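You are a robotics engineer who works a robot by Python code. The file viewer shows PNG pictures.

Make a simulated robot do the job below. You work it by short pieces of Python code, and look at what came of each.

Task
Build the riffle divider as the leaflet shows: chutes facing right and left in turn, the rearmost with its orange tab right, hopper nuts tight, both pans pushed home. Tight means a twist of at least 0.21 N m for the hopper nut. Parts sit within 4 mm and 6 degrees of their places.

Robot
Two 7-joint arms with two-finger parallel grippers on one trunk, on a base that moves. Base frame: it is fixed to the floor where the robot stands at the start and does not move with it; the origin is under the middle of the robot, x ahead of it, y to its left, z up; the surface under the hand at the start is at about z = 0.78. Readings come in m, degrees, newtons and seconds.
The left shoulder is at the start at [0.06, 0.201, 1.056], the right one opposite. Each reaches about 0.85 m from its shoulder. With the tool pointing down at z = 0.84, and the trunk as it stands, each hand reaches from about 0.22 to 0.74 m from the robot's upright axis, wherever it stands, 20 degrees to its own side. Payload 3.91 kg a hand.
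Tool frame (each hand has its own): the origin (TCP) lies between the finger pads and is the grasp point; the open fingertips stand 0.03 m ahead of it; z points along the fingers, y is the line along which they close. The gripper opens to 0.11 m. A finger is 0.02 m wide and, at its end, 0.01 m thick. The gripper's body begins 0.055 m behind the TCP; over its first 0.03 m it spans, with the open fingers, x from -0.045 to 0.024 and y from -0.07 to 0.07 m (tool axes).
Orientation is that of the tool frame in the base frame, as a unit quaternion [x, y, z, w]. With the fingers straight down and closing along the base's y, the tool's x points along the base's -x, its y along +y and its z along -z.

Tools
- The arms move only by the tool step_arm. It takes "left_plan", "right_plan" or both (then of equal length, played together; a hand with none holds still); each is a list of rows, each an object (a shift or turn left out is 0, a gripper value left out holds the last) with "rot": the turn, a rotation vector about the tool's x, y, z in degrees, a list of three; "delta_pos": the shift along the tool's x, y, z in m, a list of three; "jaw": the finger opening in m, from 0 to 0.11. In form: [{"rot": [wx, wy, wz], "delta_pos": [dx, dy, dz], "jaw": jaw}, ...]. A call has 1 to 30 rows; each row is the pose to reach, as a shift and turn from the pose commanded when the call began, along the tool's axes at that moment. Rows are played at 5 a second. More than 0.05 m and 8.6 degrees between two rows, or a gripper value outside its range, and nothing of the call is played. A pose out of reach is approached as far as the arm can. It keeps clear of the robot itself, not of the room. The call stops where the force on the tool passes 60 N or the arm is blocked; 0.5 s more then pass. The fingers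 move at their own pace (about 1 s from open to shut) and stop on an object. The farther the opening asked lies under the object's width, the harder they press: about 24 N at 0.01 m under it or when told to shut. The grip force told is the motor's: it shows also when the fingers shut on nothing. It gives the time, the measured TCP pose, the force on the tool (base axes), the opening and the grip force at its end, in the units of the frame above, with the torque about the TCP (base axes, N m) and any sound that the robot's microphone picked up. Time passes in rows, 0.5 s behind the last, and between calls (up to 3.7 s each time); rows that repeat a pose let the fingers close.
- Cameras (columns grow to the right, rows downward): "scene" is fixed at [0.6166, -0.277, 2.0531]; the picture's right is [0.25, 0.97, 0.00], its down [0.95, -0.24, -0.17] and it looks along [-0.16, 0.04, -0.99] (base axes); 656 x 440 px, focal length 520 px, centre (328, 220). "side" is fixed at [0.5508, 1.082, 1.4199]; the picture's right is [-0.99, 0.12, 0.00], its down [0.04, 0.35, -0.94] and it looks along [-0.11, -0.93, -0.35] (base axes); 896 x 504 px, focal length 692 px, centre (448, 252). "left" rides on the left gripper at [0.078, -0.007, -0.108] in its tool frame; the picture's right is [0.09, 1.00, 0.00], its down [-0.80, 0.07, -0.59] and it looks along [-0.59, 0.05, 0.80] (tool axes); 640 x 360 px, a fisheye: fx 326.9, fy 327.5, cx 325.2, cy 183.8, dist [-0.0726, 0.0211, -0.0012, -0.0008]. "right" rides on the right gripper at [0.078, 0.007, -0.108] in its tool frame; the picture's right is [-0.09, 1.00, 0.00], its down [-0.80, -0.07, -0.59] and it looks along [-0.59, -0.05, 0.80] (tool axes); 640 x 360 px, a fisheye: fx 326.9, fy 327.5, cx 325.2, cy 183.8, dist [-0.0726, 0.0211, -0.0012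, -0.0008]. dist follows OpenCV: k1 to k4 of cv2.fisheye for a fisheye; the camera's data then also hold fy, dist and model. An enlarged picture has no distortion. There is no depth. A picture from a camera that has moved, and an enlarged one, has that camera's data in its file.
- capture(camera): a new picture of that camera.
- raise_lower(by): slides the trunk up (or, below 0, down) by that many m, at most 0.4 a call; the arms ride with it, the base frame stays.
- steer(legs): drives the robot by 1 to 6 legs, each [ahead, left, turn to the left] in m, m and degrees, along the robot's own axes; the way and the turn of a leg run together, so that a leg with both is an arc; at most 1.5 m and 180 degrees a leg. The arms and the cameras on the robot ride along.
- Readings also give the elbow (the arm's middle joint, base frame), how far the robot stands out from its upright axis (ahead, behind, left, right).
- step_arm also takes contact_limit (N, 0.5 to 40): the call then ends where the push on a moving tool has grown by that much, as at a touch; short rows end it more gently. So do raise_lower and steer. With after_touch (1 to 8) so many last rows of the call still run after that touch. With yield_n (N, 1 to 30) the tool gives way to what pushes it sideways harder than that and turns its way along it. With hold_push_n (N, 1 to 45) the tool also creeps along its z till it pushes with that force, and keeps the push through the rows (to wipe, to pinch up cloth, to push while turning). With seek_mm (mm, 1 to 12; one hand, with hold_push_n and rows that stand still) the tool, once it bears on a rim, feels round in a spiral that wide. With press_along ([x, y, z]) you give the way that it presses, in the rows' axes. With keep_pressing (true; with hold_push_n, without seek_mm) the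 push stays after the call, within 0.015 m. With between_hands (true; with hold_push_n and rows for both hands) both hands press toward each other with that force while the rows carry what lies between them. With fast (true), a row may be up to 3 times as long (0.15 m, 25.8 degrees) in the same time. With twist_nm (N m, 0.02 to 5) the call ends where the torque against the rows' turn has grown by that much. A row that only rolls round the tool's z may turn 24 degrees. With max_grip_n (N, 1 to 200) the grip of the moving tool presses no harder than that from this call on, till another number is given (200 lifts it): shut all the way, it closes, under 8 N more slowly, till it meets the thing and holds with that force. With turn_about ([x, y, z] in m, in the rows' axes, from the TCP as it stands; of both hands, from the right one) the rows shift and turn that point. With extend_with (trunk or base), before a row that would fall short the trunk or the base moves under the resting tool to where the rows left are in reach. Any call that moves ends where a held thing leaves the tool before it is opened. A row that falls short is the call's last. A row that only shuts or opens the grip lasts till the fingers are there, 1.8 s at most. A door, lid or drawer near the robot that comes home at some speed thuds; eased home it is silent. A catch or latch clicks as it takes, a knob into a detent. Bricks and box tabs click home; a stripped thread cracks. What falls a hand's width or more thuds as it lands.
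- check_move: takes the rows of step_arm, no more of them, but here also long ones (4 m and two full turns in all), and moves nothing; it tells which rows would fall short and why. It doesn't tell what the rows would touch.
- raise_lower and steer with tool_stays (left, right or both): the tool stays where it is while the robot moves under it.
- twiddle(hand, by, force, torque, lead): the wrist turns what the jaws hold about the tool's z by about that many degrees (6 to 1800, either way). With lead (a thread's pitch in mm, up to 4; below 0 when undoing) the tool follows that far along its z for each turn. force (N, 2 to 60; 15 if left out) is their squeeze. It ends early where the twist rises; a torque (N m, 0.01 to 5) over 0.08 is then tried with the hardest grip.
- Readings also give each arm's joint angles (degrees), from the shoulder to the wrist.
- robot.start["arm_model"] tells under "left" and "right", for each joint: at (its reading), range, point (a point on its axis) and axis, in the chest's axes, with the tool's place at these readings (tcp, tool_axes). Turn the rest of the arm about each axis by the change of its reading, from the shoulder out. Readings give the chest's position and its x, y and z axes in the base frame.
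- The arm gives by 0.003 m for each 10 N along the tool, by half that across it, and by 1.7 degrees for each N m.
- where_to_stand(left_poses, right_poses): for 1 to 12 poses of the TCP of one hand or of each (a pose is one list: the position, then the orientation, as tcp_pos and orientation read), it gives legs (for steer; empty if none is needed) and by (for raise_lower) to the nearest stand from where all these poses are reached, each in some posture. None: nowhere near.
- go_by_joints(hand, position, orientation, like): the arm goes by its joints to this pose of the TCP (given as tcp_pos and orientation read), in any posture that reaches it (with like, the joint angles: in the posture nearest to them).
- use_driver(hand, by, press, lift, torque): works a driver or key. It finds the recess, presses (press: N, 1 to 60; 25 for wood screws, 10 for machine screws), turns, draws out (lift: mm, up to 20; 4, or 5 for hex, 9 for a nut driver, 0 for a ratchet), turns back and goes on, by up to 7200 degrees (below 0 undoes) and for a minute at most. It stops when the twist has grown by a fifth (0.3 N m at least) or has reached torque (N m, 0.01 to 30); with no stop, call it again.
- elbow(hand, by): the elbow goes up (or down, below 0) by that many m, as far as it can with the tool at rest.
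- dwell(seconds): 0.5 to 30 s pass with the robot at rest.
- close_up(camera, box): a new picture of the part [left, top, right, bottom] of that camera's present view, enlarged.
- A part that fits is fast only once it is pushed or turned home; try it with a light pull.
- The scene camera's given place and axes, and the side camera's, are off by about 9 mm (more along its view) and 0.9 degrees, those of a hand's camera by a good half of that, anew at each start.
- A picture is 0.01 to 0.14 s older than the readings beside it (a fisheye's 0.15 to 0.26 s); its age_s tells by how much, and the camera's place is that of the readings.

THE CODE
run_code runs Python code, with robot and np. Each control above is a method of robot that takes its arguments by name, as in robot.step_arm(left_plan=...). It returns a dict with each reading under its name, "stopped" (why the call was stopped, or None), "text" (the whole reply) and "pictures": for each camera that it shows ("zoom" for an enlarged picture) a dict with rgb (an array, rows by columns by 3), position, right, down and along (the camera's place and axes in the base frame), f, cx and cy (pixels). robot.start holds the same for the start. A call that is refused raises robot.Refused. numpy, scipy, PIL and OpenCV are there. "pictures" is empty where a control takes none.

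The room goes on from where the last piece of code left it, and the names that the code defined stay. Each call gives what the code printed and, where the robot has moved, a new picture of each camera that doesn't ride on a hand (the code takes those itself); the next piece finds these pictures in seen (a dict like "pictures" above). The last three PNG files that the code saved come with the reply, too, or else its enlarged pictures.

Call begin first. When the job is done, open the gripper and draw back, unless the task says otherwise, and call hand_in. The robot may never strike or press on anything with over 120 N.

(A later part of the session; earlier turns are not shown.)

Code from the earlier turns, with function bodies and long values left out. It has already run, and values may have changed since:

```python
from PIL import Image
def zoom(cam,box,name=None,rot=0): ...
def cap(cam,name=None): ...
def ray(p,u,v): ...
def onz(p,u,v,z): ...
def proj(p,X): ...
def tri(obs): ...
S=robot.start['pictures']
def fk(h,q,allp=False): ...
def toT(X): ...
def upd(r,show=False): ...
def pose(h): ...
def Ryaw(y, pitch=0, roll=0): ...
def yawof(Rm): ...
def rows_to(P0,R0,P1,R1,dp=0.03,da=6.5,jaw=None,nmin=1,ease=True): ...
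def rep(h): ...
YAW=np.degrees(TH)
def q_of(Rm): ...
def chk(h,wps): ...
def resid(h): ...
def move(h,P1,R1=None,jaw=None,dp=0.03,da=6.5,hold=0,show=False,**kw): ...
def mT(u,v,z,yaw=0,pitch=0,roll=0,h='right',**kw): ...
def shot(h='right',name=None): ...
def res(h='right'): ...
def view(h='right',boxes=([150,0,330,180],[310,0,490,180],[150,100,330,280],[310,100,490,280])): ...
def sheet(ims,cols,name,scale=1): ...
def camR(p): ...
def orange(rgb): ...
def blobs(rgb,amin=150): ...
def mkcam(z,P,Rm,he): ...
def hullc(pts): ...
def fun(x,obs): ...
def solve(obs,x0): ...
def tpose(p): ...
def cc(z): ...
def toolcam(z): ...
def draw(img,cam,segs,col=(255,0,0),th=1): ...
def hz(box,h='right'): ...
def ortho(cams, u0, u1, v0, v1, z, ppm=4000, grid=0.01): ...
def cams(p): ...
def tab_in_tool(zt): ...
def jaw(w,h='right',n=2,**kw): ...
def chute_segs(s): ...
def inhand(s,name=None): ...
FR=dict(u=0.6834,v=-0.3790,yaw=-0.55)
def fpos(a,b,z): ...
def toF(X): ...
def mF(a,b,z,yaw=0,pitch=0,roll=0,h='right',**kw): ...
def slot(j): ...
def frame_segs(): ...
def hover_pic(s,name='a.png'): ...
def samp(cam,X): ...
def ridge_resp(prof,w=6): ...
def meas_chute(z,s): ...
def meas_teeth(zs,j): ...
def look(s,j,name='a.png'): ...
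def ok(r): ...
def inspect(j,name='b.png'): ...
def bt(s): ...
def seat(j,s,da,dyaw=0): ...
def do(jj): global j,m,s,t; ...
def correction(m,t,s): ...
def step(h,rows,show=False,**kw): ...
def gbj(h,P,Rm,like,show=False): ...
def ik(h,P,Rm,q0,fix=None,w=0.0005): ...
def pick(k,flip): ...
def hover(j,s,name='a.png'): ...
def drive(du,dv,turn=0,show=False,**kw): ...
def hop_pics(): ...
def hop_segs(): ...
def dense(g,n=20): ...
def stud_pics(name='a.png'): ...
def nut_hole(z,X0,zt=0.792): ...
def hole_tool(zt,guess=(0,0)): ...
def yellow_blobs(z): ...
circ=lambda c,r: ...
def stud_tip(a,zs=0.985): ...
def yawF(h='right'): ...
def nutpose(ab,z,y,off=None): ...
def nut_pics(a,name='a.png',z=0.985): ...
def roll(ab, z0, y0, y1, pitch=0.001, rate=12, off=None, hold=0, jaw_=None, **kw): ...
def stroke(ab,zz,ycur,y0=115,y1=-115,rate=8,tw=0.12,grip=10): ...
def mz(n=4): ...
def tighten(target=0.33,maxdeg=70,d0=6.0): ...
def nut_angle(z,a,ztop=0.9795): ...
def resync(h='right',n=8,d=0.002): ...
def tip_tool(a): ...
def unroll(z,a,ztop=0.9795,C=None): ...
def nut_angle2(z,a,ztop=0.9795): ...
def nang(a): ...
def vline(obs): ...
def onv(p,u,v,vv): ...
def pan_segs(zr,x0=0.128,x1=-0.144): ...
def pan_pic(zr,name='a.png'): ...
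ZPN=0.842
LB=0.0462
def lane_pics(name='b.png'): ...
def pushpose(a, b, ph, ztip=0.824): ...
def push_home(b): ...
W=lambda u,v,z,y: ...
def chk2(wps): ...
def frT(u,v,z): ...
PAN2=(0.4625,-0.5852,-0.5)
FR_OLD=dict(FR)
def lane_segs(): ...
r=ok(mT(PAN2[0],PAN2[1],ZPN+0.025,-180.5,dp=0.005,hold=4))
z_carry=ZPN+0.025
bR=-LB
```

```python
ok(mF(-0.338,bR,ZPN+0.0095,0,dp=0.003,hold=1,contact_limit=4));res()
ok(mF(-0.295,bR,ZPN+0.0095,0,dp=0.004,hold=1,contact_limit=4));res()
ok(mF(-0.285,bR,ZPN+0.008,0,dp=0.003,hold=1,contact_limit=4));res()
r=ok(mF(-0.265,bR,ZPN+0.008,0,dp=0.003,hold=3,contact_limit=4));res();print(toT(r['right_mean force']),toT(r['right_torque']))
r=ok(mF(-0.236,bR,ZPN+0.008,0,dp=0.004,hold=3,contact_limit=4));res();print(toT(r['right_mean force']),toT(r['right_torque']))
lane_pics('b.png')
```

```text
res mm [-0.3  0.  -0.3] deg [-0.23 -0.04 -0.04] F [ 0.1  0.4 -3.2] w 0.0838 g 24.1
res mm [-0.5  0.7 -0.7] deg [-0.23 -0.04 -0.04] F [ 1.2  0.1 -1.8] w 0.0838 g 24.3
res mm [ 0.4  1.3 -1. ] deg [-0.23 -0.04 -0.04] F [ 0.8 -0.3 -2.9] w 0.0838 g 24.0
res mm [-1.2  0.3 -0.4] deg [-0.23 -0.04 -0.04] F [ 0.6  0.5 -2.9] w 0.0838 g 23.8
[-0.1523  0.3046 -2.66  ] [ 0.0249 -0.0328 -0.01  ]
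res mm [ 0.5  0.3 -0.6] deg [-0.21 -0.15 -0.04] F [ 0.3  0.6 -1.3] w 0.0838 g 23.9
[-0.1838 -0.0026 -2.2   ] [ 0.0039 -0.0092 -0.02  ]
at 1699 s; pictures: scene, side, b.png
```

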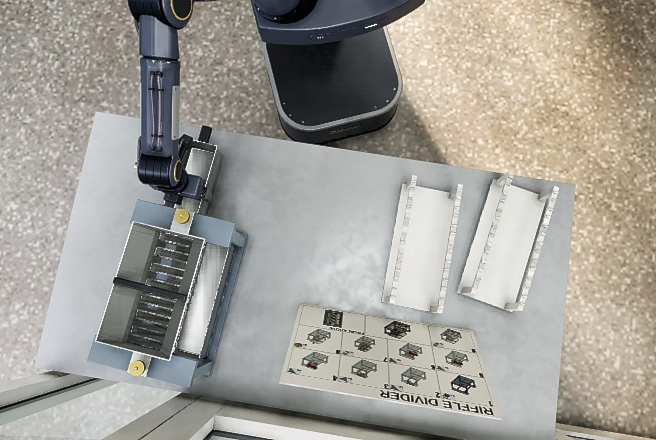

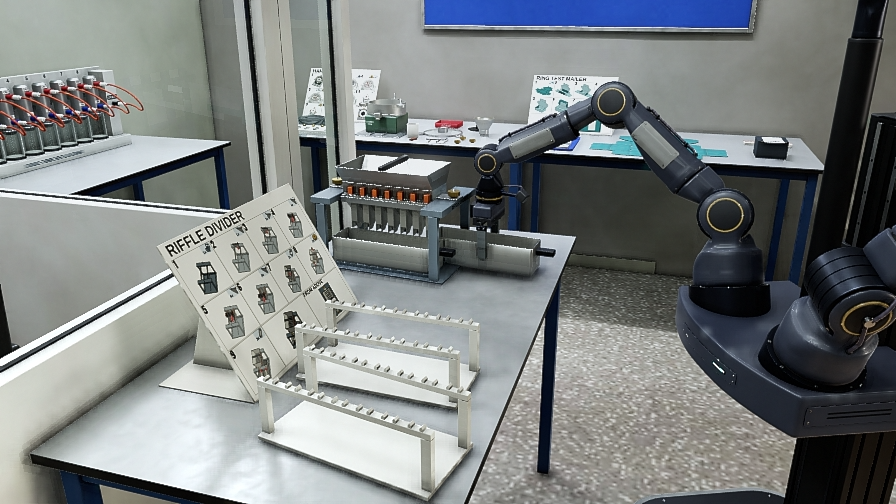

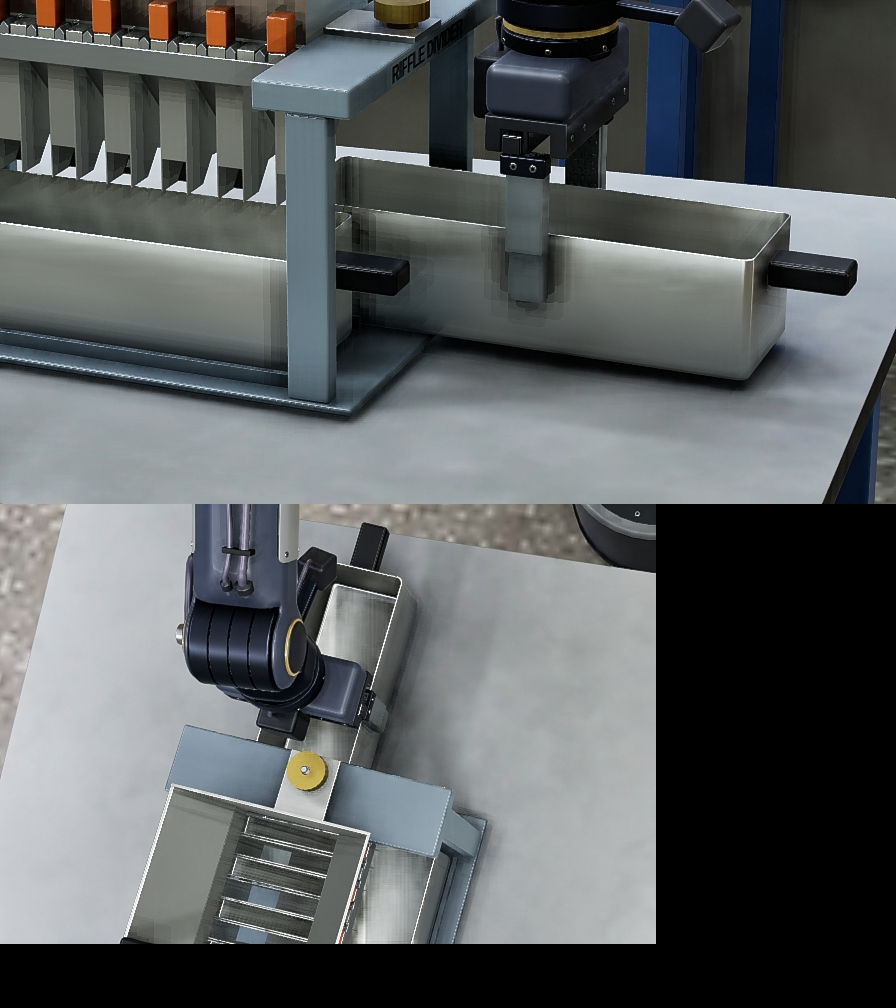

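```python
zz=ZPN+0.008
while zz>ZPN:
    zz-=0.001
    r=ok(mF(-0.236,bR,zz,0,hold=4));F_=toT(r['right_mean force']);print(round(zz-ZPN,4),F_.round(1),toT(r['right_torque']).round(2))
    if F_[2]>-0.8: break
jaw(0.098,n=4);res()
ok(mF(-0.24,bR,0.90,0,dp=0.005,contact_limit=4))
ok(mF(-0.30,bR,0.93,0,dp=0.01,contact_limit=5))
jaw(0.003,n=4)
ok(move('right',*pushpose(-0.425,bR,0,0.91),hold=1));res()
pp=view(boxes=([220,60,420,240],))
im=ortho(cams(pp),0.24,0.42,-0.44,-0.31,0.835,4000,0.01);Image.fromarray(im).save('a.png')
print('handle end expected',toT(fpos(-0.236-0.128-0.044,bR,0.835)),'fingers',toT(fpos(-0.422,bR,0.833)))
lane_pics('b.png')
```

```text
0.007 [ 0.1 -0.  -1.4] [ 0.01 -0.05 -0.03]
0.006 [-0.4 -0.5  1.1] [-0.01 -0.17  0.  ]
res mm [-0.2 -0.9 -0.5] deg [-0.21 -0.15 -0.04] F [ 0.1 -1.2  0. ] w 0.0979 g 0.0
res mm [-0.7 -0.1 -1. ] deg [-0.32 -0.17 -0.04] F [ 0.   0.2 -0.7] w 0.0029 g 0.0
handle end expected [ 0.284  -0.3706  0.835 ] fingers [ 0.2701 -0.3693  0.833 ]
at 1712 s; pictures: scene, side, a.png, b.png
```

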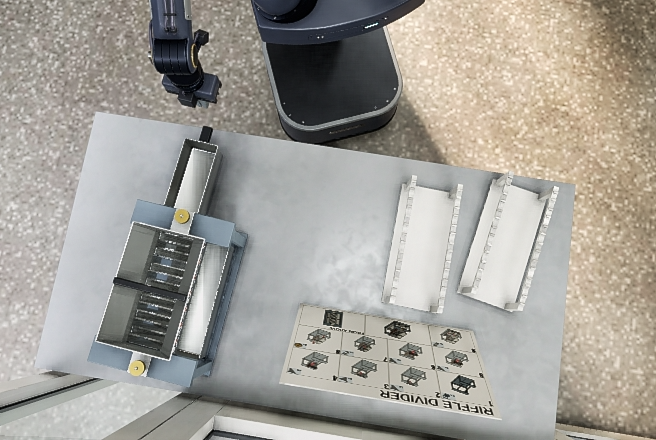

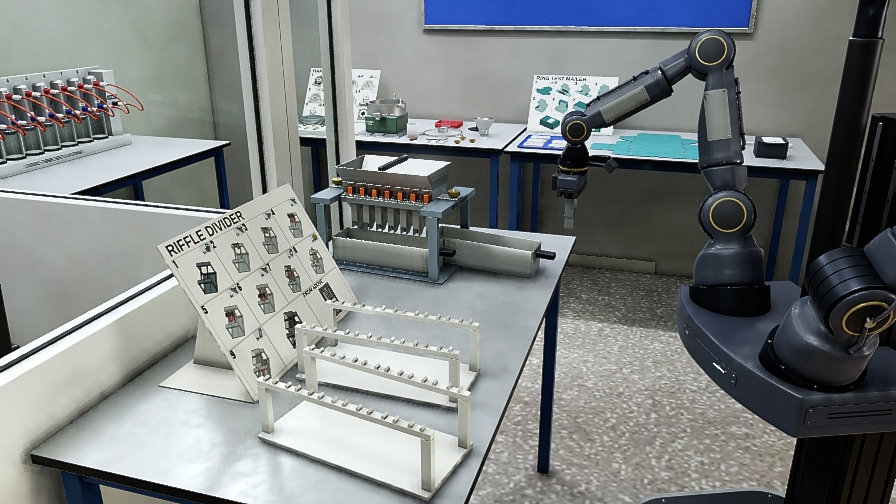

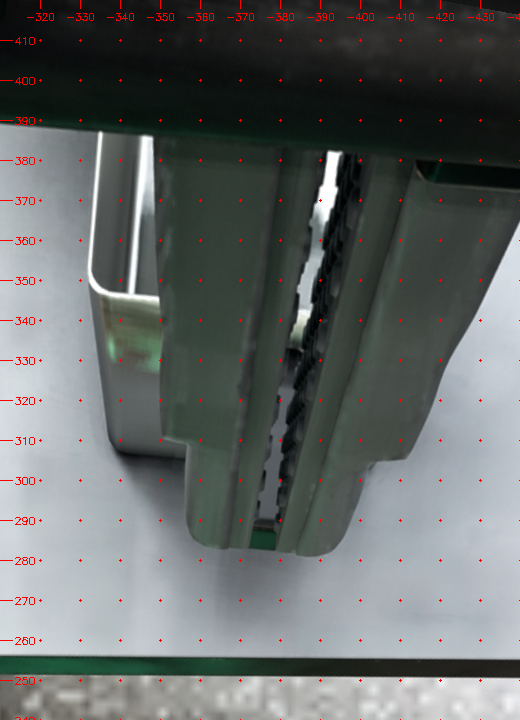

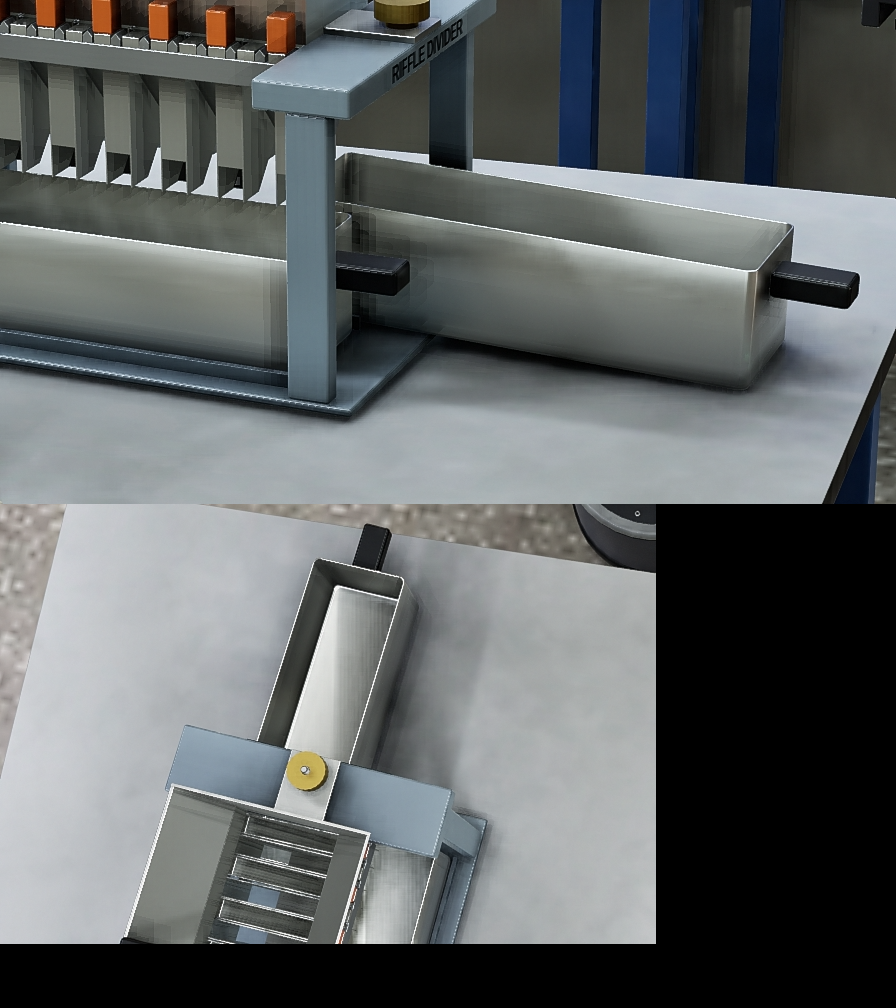

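```python
ok(move('right',*pushpose(-0.422,bR,10,0.831),jaw=0.003,dp=0.006,contact_limit=4));res()
for a_,ph_,zt_ in [(-0.39,12,0.831),(-0.33,17,0.832)]:
    ok(move('right',*pushpose(a_,bR,ph_,zt_),dp=0.005,hold=1,contact_limit=6));res()
lane_pics('b.png')
```

```text
res mm [-0.6 -1.1  0.5] deg [ 0.04 -0.05 -0.04] F [0.6 0.1 0. ] w 0.0029 g 0.0
res mm [ 0.1 -1.5 -0.8] deg [0.02 0.17 0.04] F [-0.2  0.   0. ] w 0.0029 g 0.2
res mm [-0.2  0.1 -0.2] deg [-0.12  0.02 -0.03] F [ 0.1 -0.6  0.5] w 0.0029 g 0.1
at 1722 s; pictures: scene, side, b.png
```

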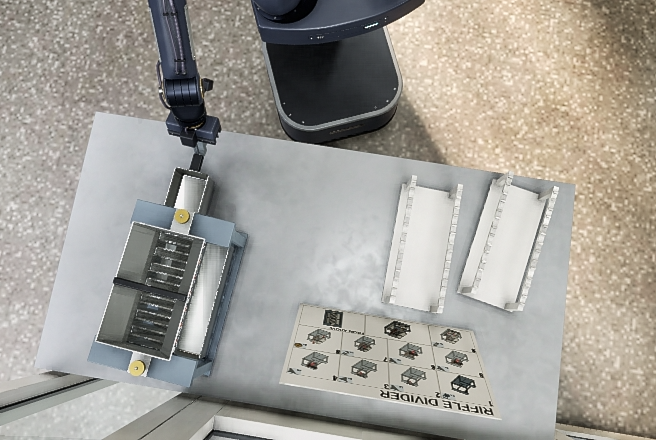

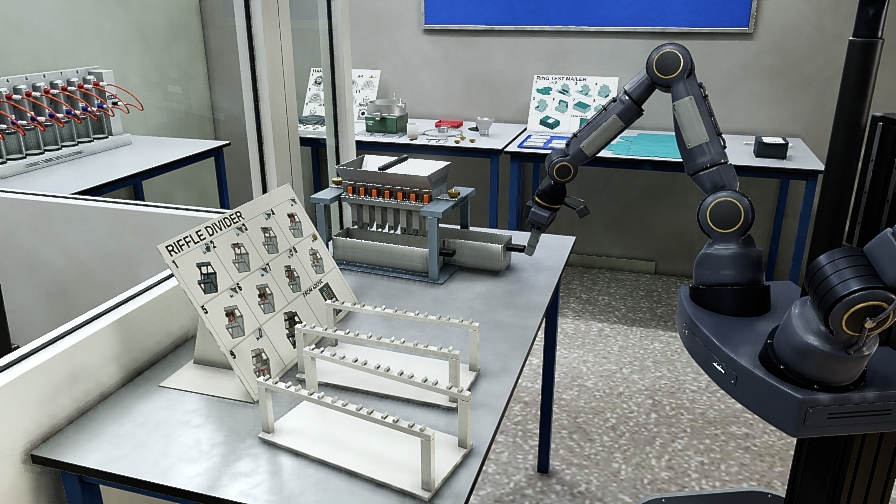

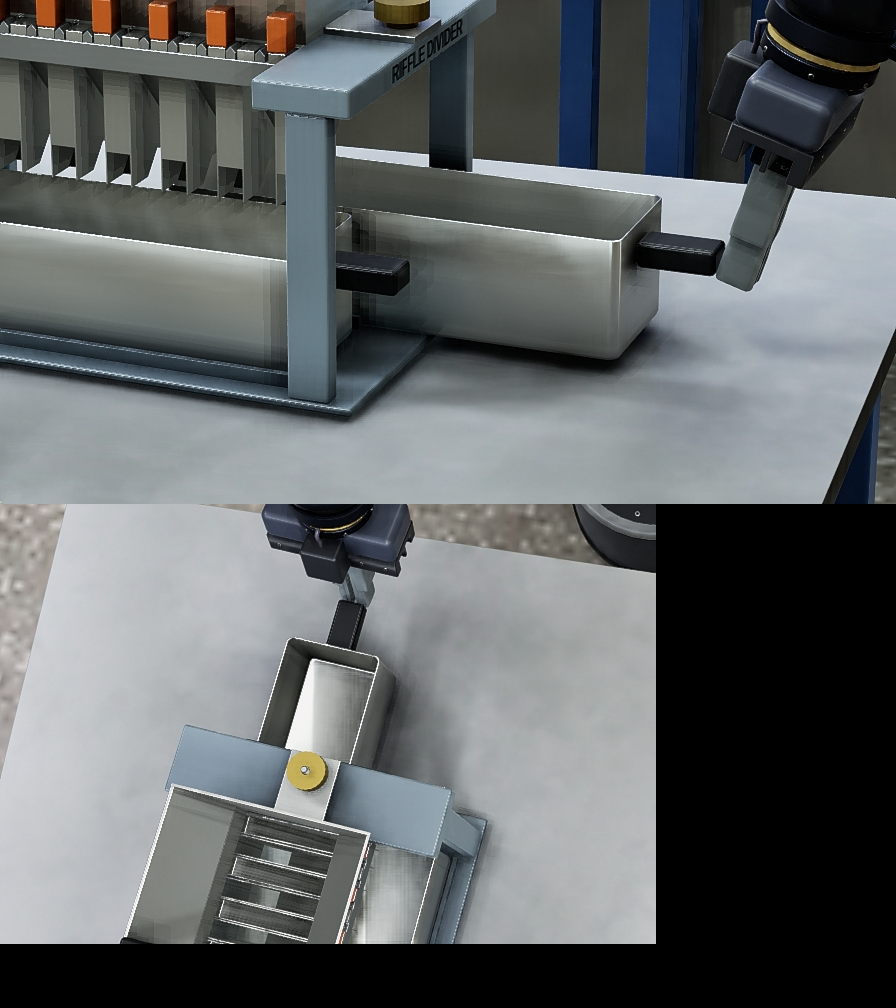

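```python
for a_,ph_,zt_ in [(-0.27,22,0.834),(-0.21,27,0.835)]:
    ok(move('right',*pushpose(a_,bR,ph_,zt_),dp=0.005,hold=1,contact_limit=6));res()
ah=push_home(bR);print('home at',ah)
lane_pics('b.png')
```

```text
res mm [ 0.3 -1.   0.6] deg [ 0.2  -0.19  0.06] F [ 0.3 -0.2  0.5] w 0.0029 g 0.1
res mm [-0.2 -0.7  1. ] deg [0.2  0.08 0.03] F [-0.4  0.1 -0.3] w 0.0029 g 0.0
res mm [-0.   1.4 -0.3] deg [0.2  0.08 0.03] F [-0.5  0.3  0. ] w 0.0029 g 0.0
-0.185 [-0.6  0.2 -0.2]
-0.184 [-0.8 -0.1  0. ]
-0.183 [-0.7  0.5  0.3]
-0.182 [-0.2  0.2  0.1]
-0.181 [-0.1  0.3  0.2]
-0.18 [-1.  -0.   0.1]
-0.179 [-1.4  0.1 -0.1]
-0.178 [-3.3  0.1 -0. ]
-0.177 [-6.   0.7  0.1]
home at -0.177
at 1742 s; pictures: scene, side, b.png
```

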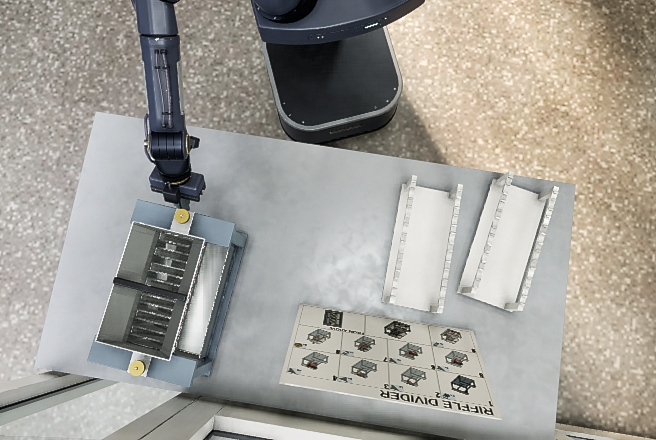

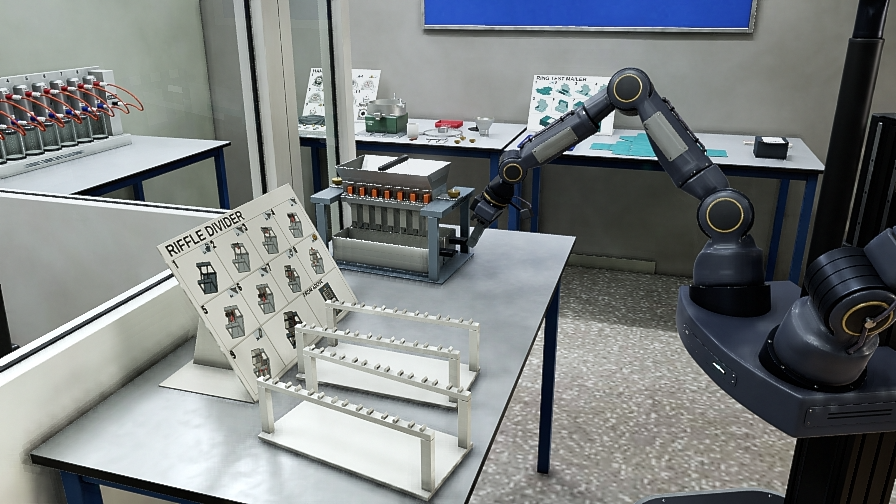

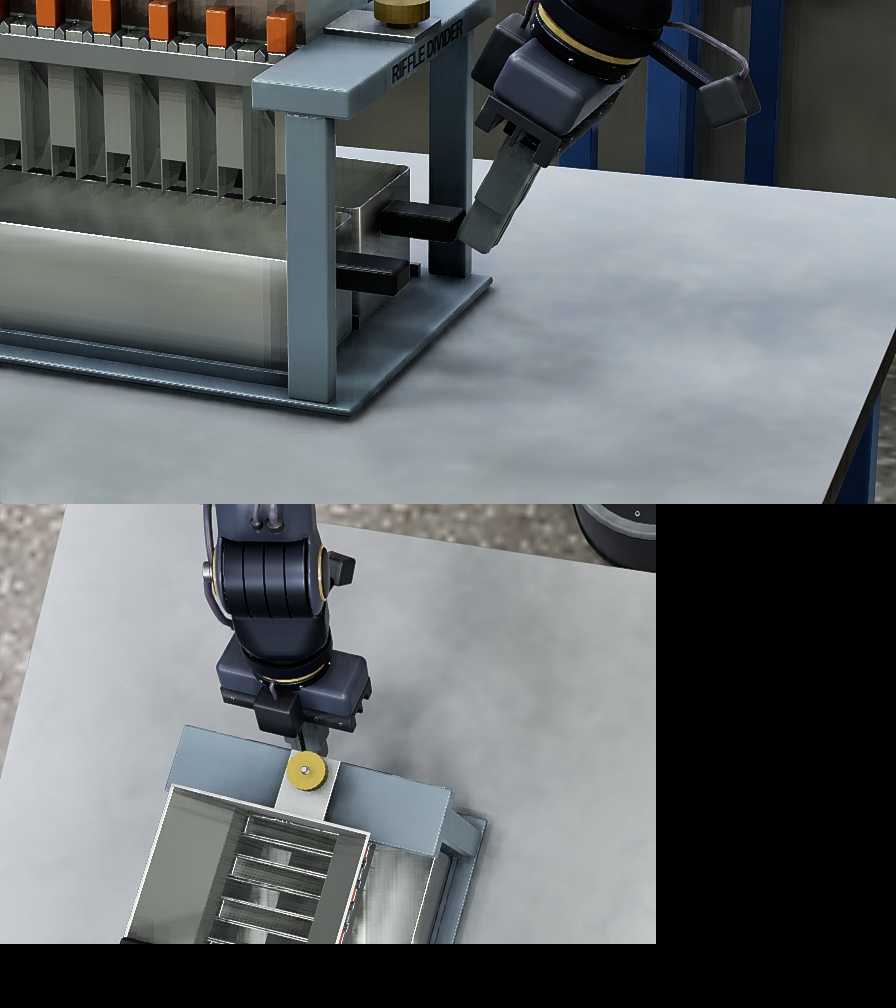

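```python
ok(move('right',*pushpose(ah-0.04,bR,27,0.837),dp=0.008,hold=1))
ok(move('right',*pushpose(-0.217,LB,27,0.837),dp=0.01,hold=1,contact_limit=5));res()
ah1=push_home(LB);print('home at',ah1)
ok(move('right',*pushpose(ah1-0.05,LB,27,0.838),dp=0.008,hold=1))
ok(mF(-0.265,0,0.895,0,-32,jaw=0.11,hold=3,contact_limit=5));res()
pF=view(boxes=([200,90,340,230],[310,90,450,230]))
im=ortho(cams(pF),0.49,0.66,-0.48,-0.22,0.785,3600,0.01);Image.fromarray(im).save('a.png')
z_=hz([200,80,450,250]);Image.fromarray(z_['rgb'][::-1,::-1].copy()).save('b.png')
```

```text
res mm [-0.8 -0.2 -1.1] deg [0.09 0.06 0.01] F [-0.7 -0.3  0. ] w 0.0029 g 0.0
res mm [-0.3  0.4  0.5] deg [0.2  0.08 0.03] F [-0.5 -0.1 -0.3] w 0.0029 g 0.0
-0.185 [ 0.1 -0.1  0. ]
-0.184 [-0.5  0.1  0.2]
-0.183 [ 0.  -0.1 -0. ]
-0.182 [ 0.2  0.2 -0.3]
-0.181 [ 0.1  0.1 -0.2]
-0.18 [-0.3  0.1  0.2]
-0.179 [-1.  -0.2  0. ]
-0.178 [-4.3  0.6 -0.1]
-0.177 [-5.1  0.7 -0. ]
home at -0.177
res mm [-0.7  0.3 -0.8] deg [-0.06  0.05  0.25] F [-1.5 -1.2 -0.6] w 0.1097 g 0.1
at 1767 s; pictures: scene, side, a.png, b.png
```

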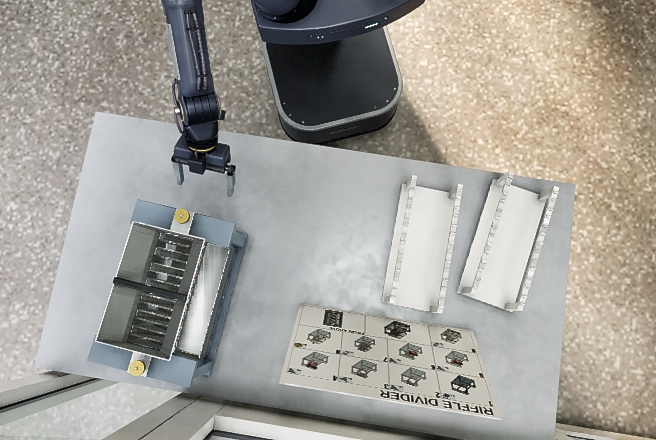

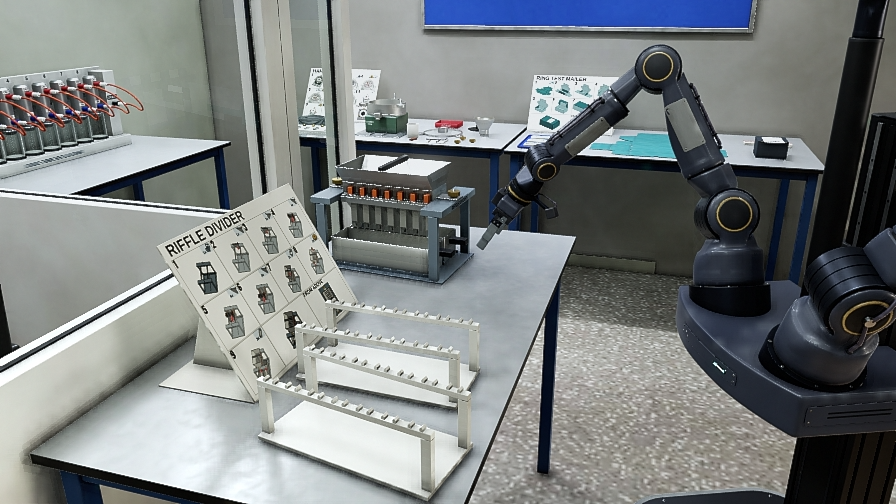

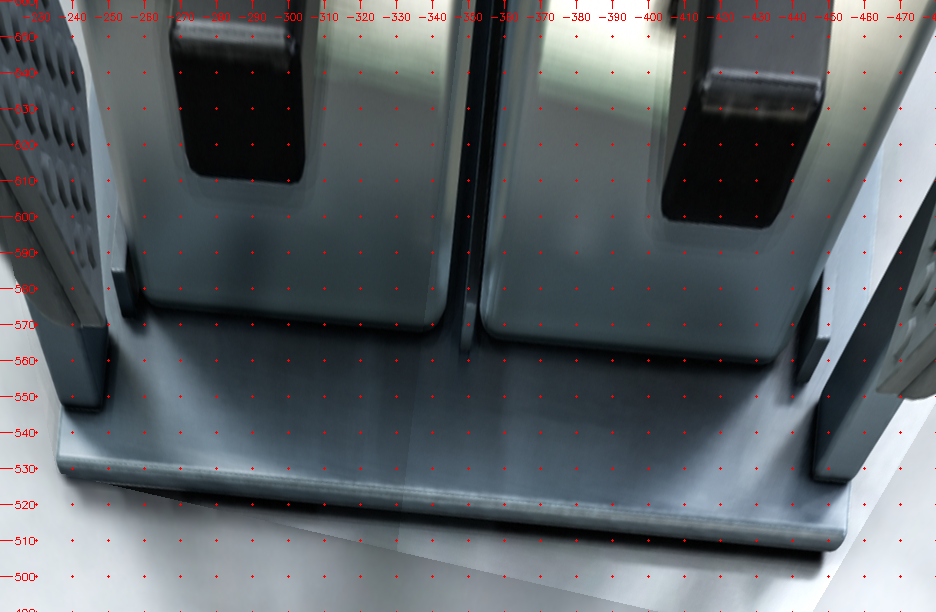

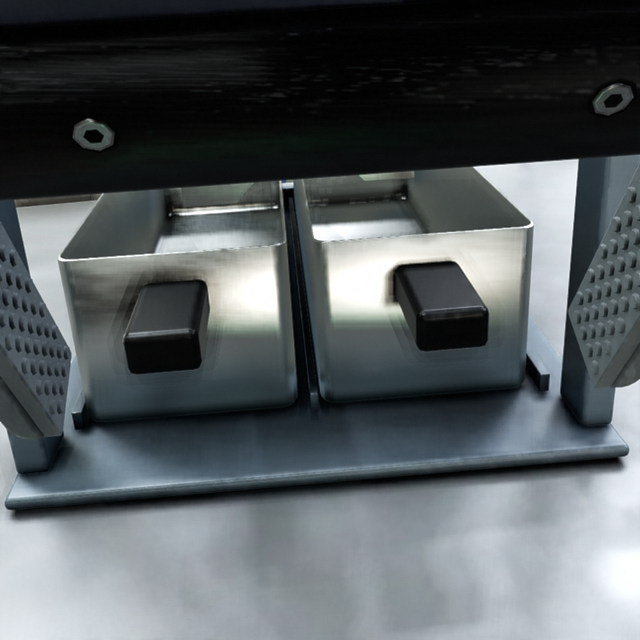

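```python
ok(mF(-0.33,0,0.93,0,-20,contact_limit=6))
ok(mT(0.27,-0.40,1.05,0,0,hold=1));rep('right')
stud_pics('a.png')
b_=proj(S['side'],fpos(0,0.055,0.945))[0];a_=zoom('side',[b_[0]-75,b_[1]-42,b_[0]+75,b_[1]+42],'b.png')
z1=zoom('scene',[270,295,510,430]);Image.fromarray(z1['rgb'][::-1,::-1].copy()).resize((1312,int(z1['rgb'].shape[0]*1312/z1['rgb'].shape[1]))).save('c.png')
```

```text
right T [ 0.2705 -0.3992  1.048 ] yaw -22.85 z [ 0.0051 -0.0051 -1.    ] F [-0.9  1.3  0.1] M [-0.03  0.01 -0.02] w 0.1097 g 0.0 q [17.9, -1.4, -6.1, 93.1, -18.9, 80.1, 0.7] chest z 0.9883
at 1773 s; pictures: scene, side, a.png, b.png, c.png
```

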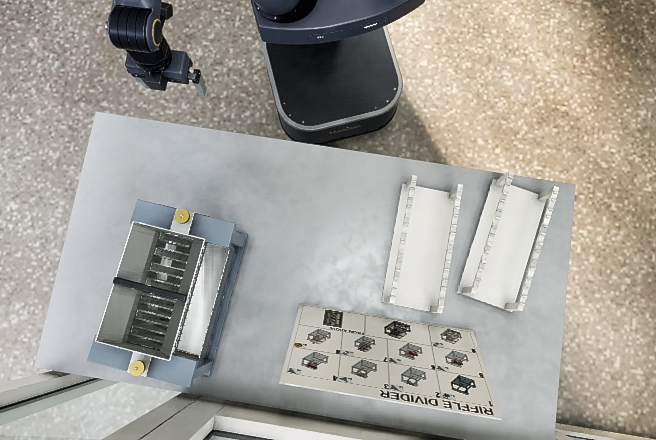

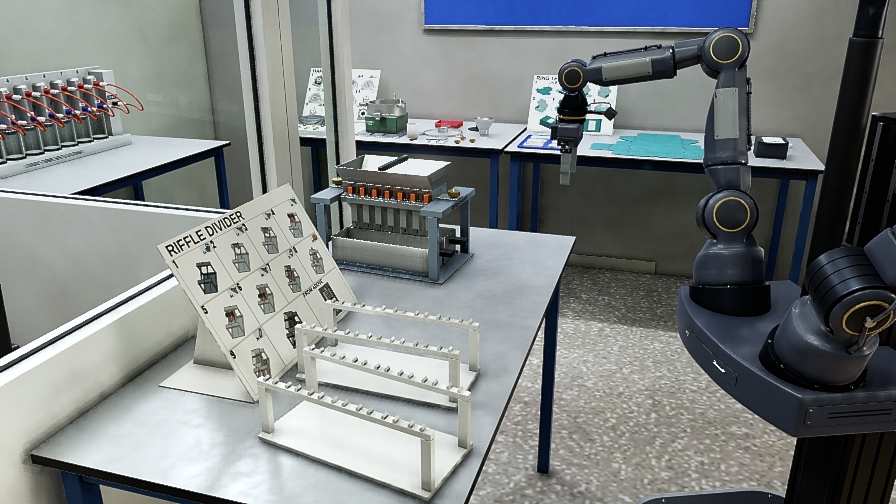

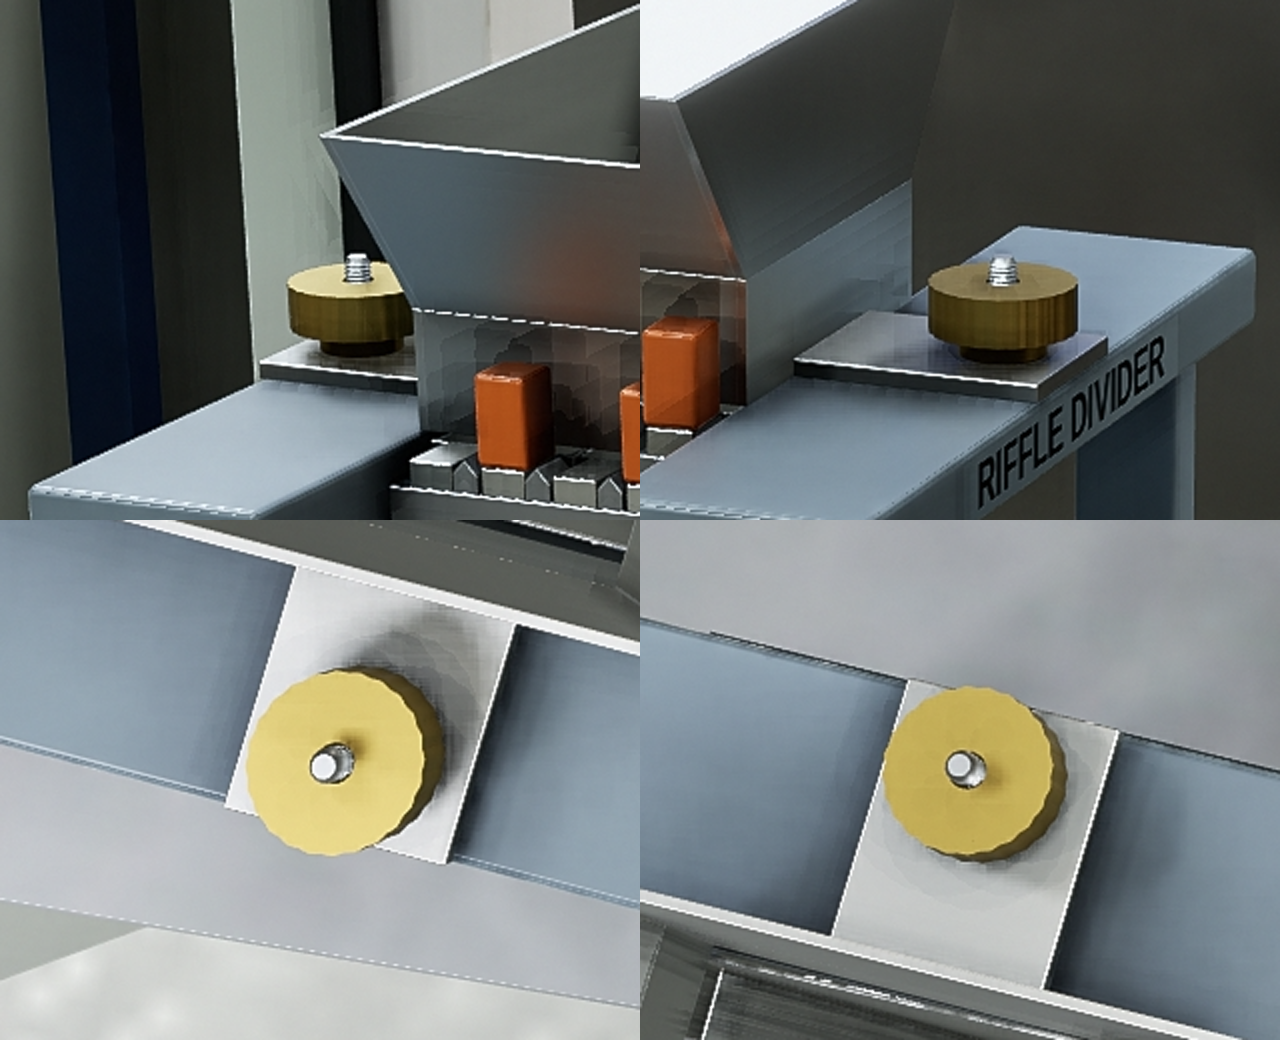

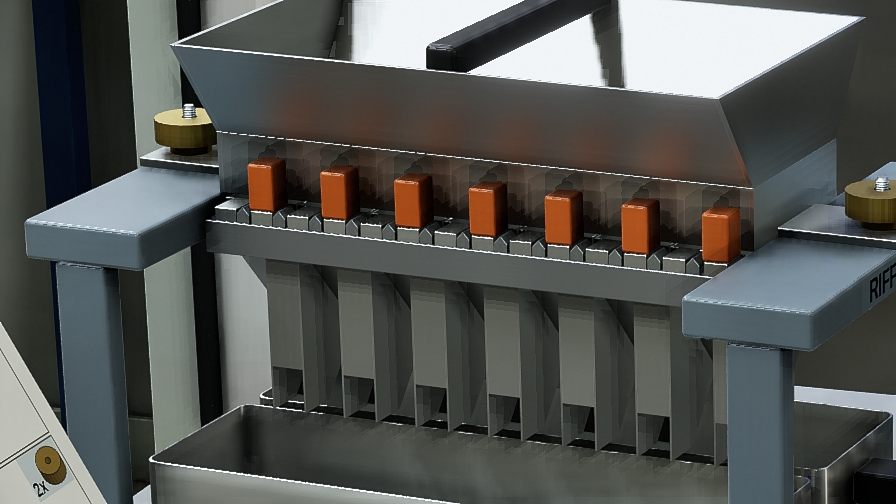

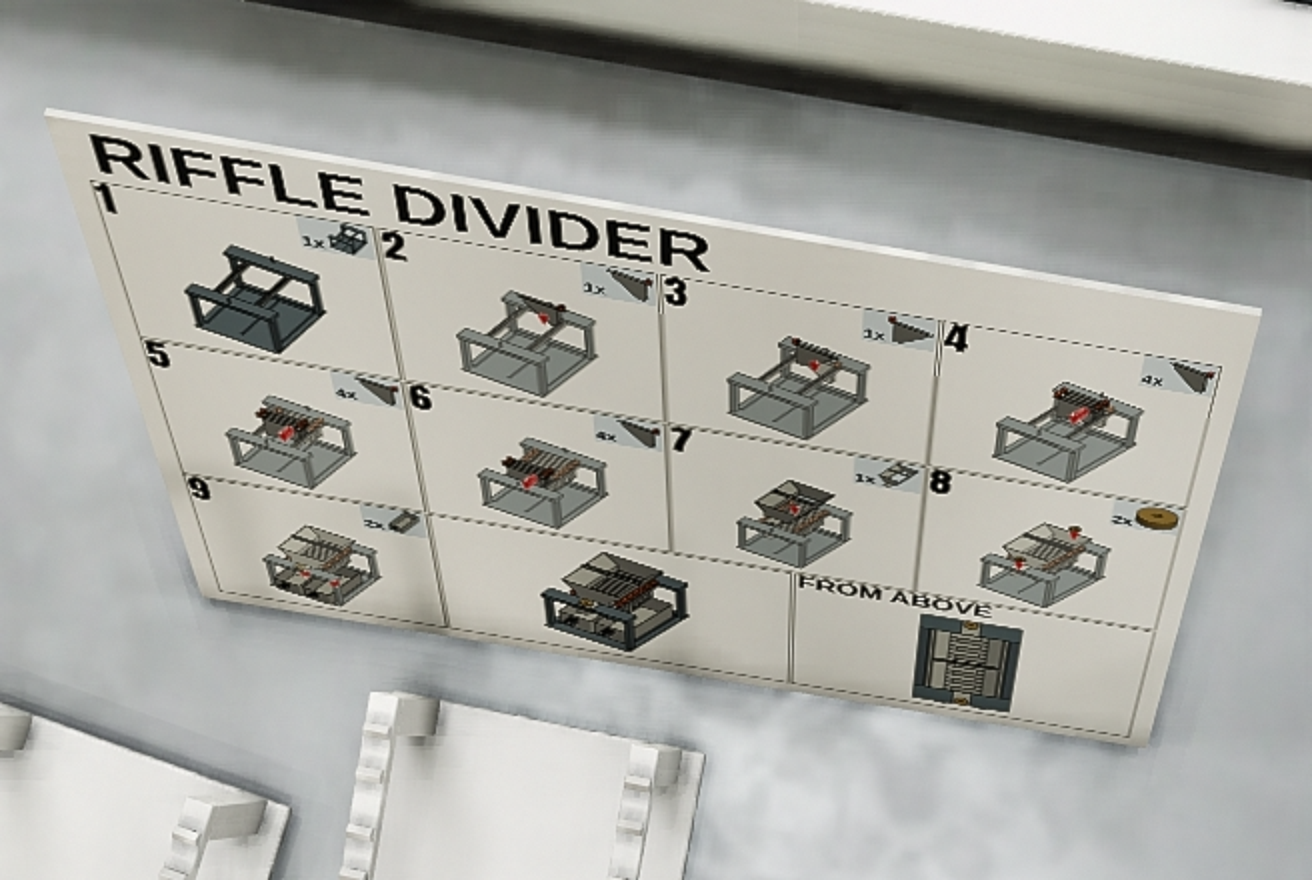

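```python
now_=robot.capture(camera='scene')['pictures']['scene']['rgb']
sheet([S['scene']['rgb'],now_],1,'a.png')
print(chk('right',[(frT(0.33,-0.56,1.06),Ryaw(YAW+20,-20)),(frT(0.44,-0.60,1.03),Ryaw(YAW+42,-42))]))
ok(mT(0.33,-0.56,1.06,20,-20,contact_limit=6))
ok(mT(0.44,-0.60,1.03,42,-42,hold=3,contact_limit=6));rep('right')
c0=cc(hz([200,60,450,260]));pp_=proj(c0,fpos(0,-0.06,0.95));print(pp_)
z_=hz([225,110,435,250]);Image.fromarray(z_['rgb'][::-1,::-1].copy()).save('b.png')
```

```text
every row is in reach
right T [ 0.4412 -0.5999  1.0308] yaw 18.67 z [ 0.4996  0.4492 -0.7407] F [-0.4  0.   0.1] M [-0.03 -0.    0.  ] w 0.1097 g 0.1 q [56.5, 32.4, -12.9, 43.8, 41.2, 83.7, -89.1] chest z 0.9891
[[289.1465 356.0765]]
at 1786 s; pictures: scene, side, a.png, b.png
```

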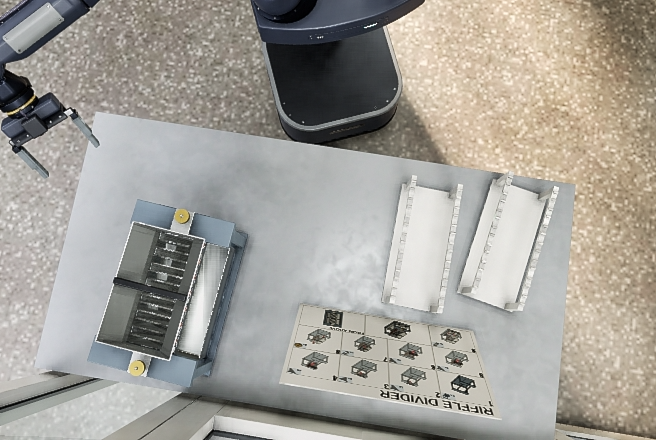

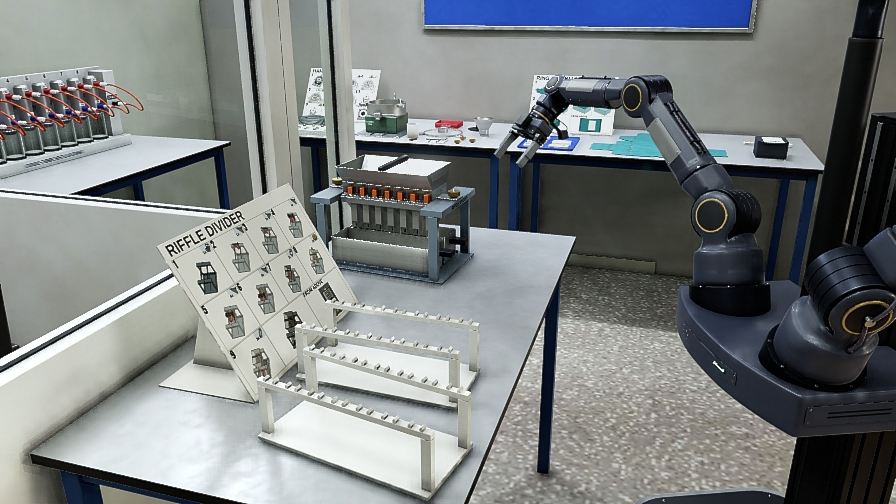

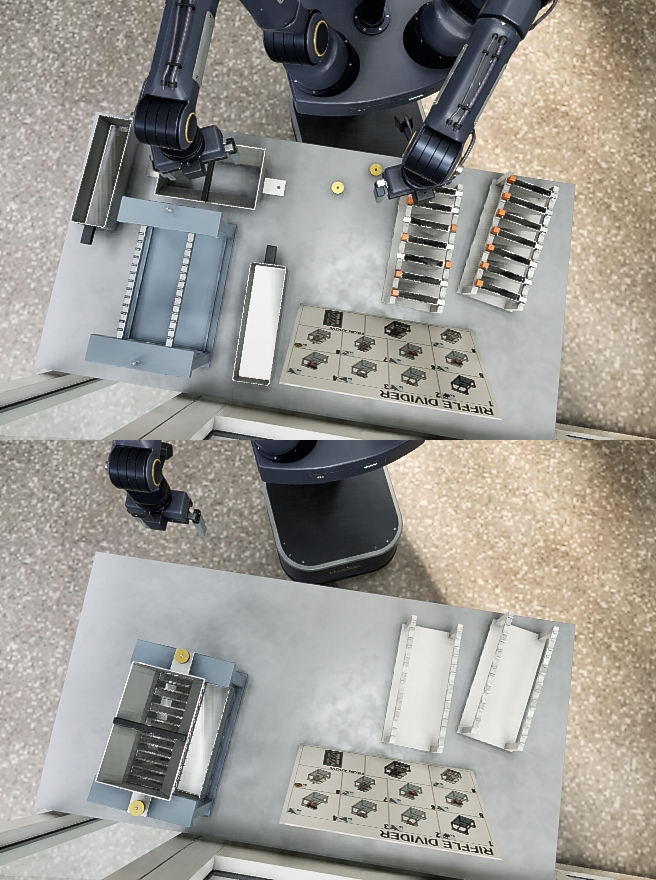

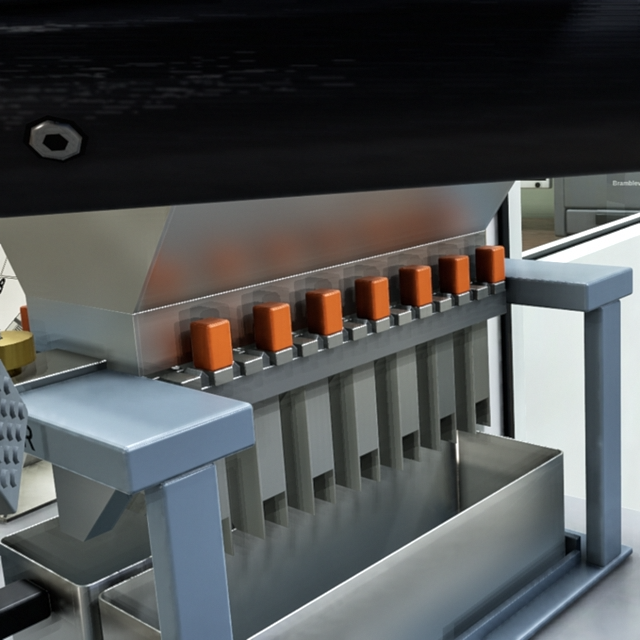

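```python
ok(mT(0.33,-0.56,1.06,20,-20,contact_limit=6))
ok(mT(0.22,-0.46,1.07,0,0,jaw=0.11,hold=2));rep('right');rep('left')
print('frame moved mm',1000*np.hypot(FR['u']-FR_OLD['u'],FR['v']-FR_OLD['v']),'deg',FR['yaw']-FR_OLD['yaw'])
```

```text
right T [ 0.22   -0.4596  1.0687] yaw -22.84 z [ 0.002   0.0004 -1.    ] F [ 0.1 -0.3  0.1] M [-0.01 -0.03  0.02] w 0.1097 g 0.1 q [25.4, -9.3, -8.7, 94.4, -18.0, 83.4, -11.0] chest z 0.9871
left T [-0.304   0.3904  1.049 ] yaw 69.64 z [-0.0028 -0.0006 -1.    ] F [-0.  -1.2  0. ] M [-0.01  0.01 -0.02] w 0.1099 g 0.1 q [-8.4, -32.9, -44.1, 99.7, -39.2, 91.8, 30.9] chest z 0.9871
frame moved mm 21.918485349129423 deg -4.45
at 1795 s; pictures: scene, side
```

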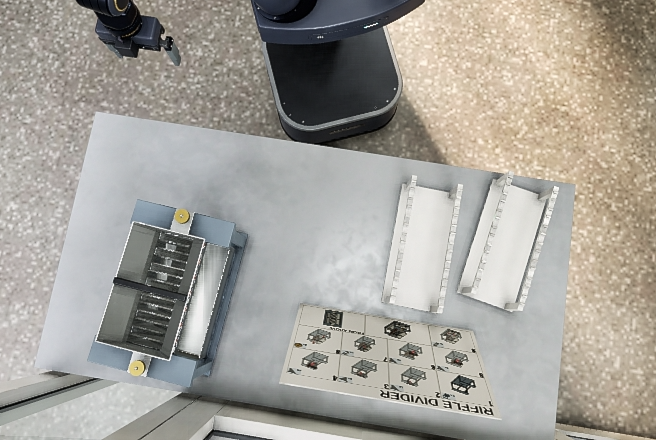

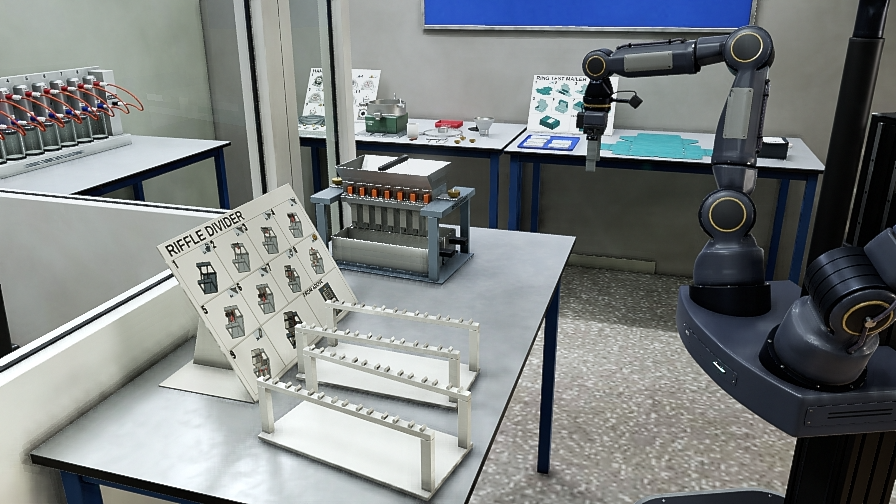

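Request:
hand_in()

```text
Handed in.
```

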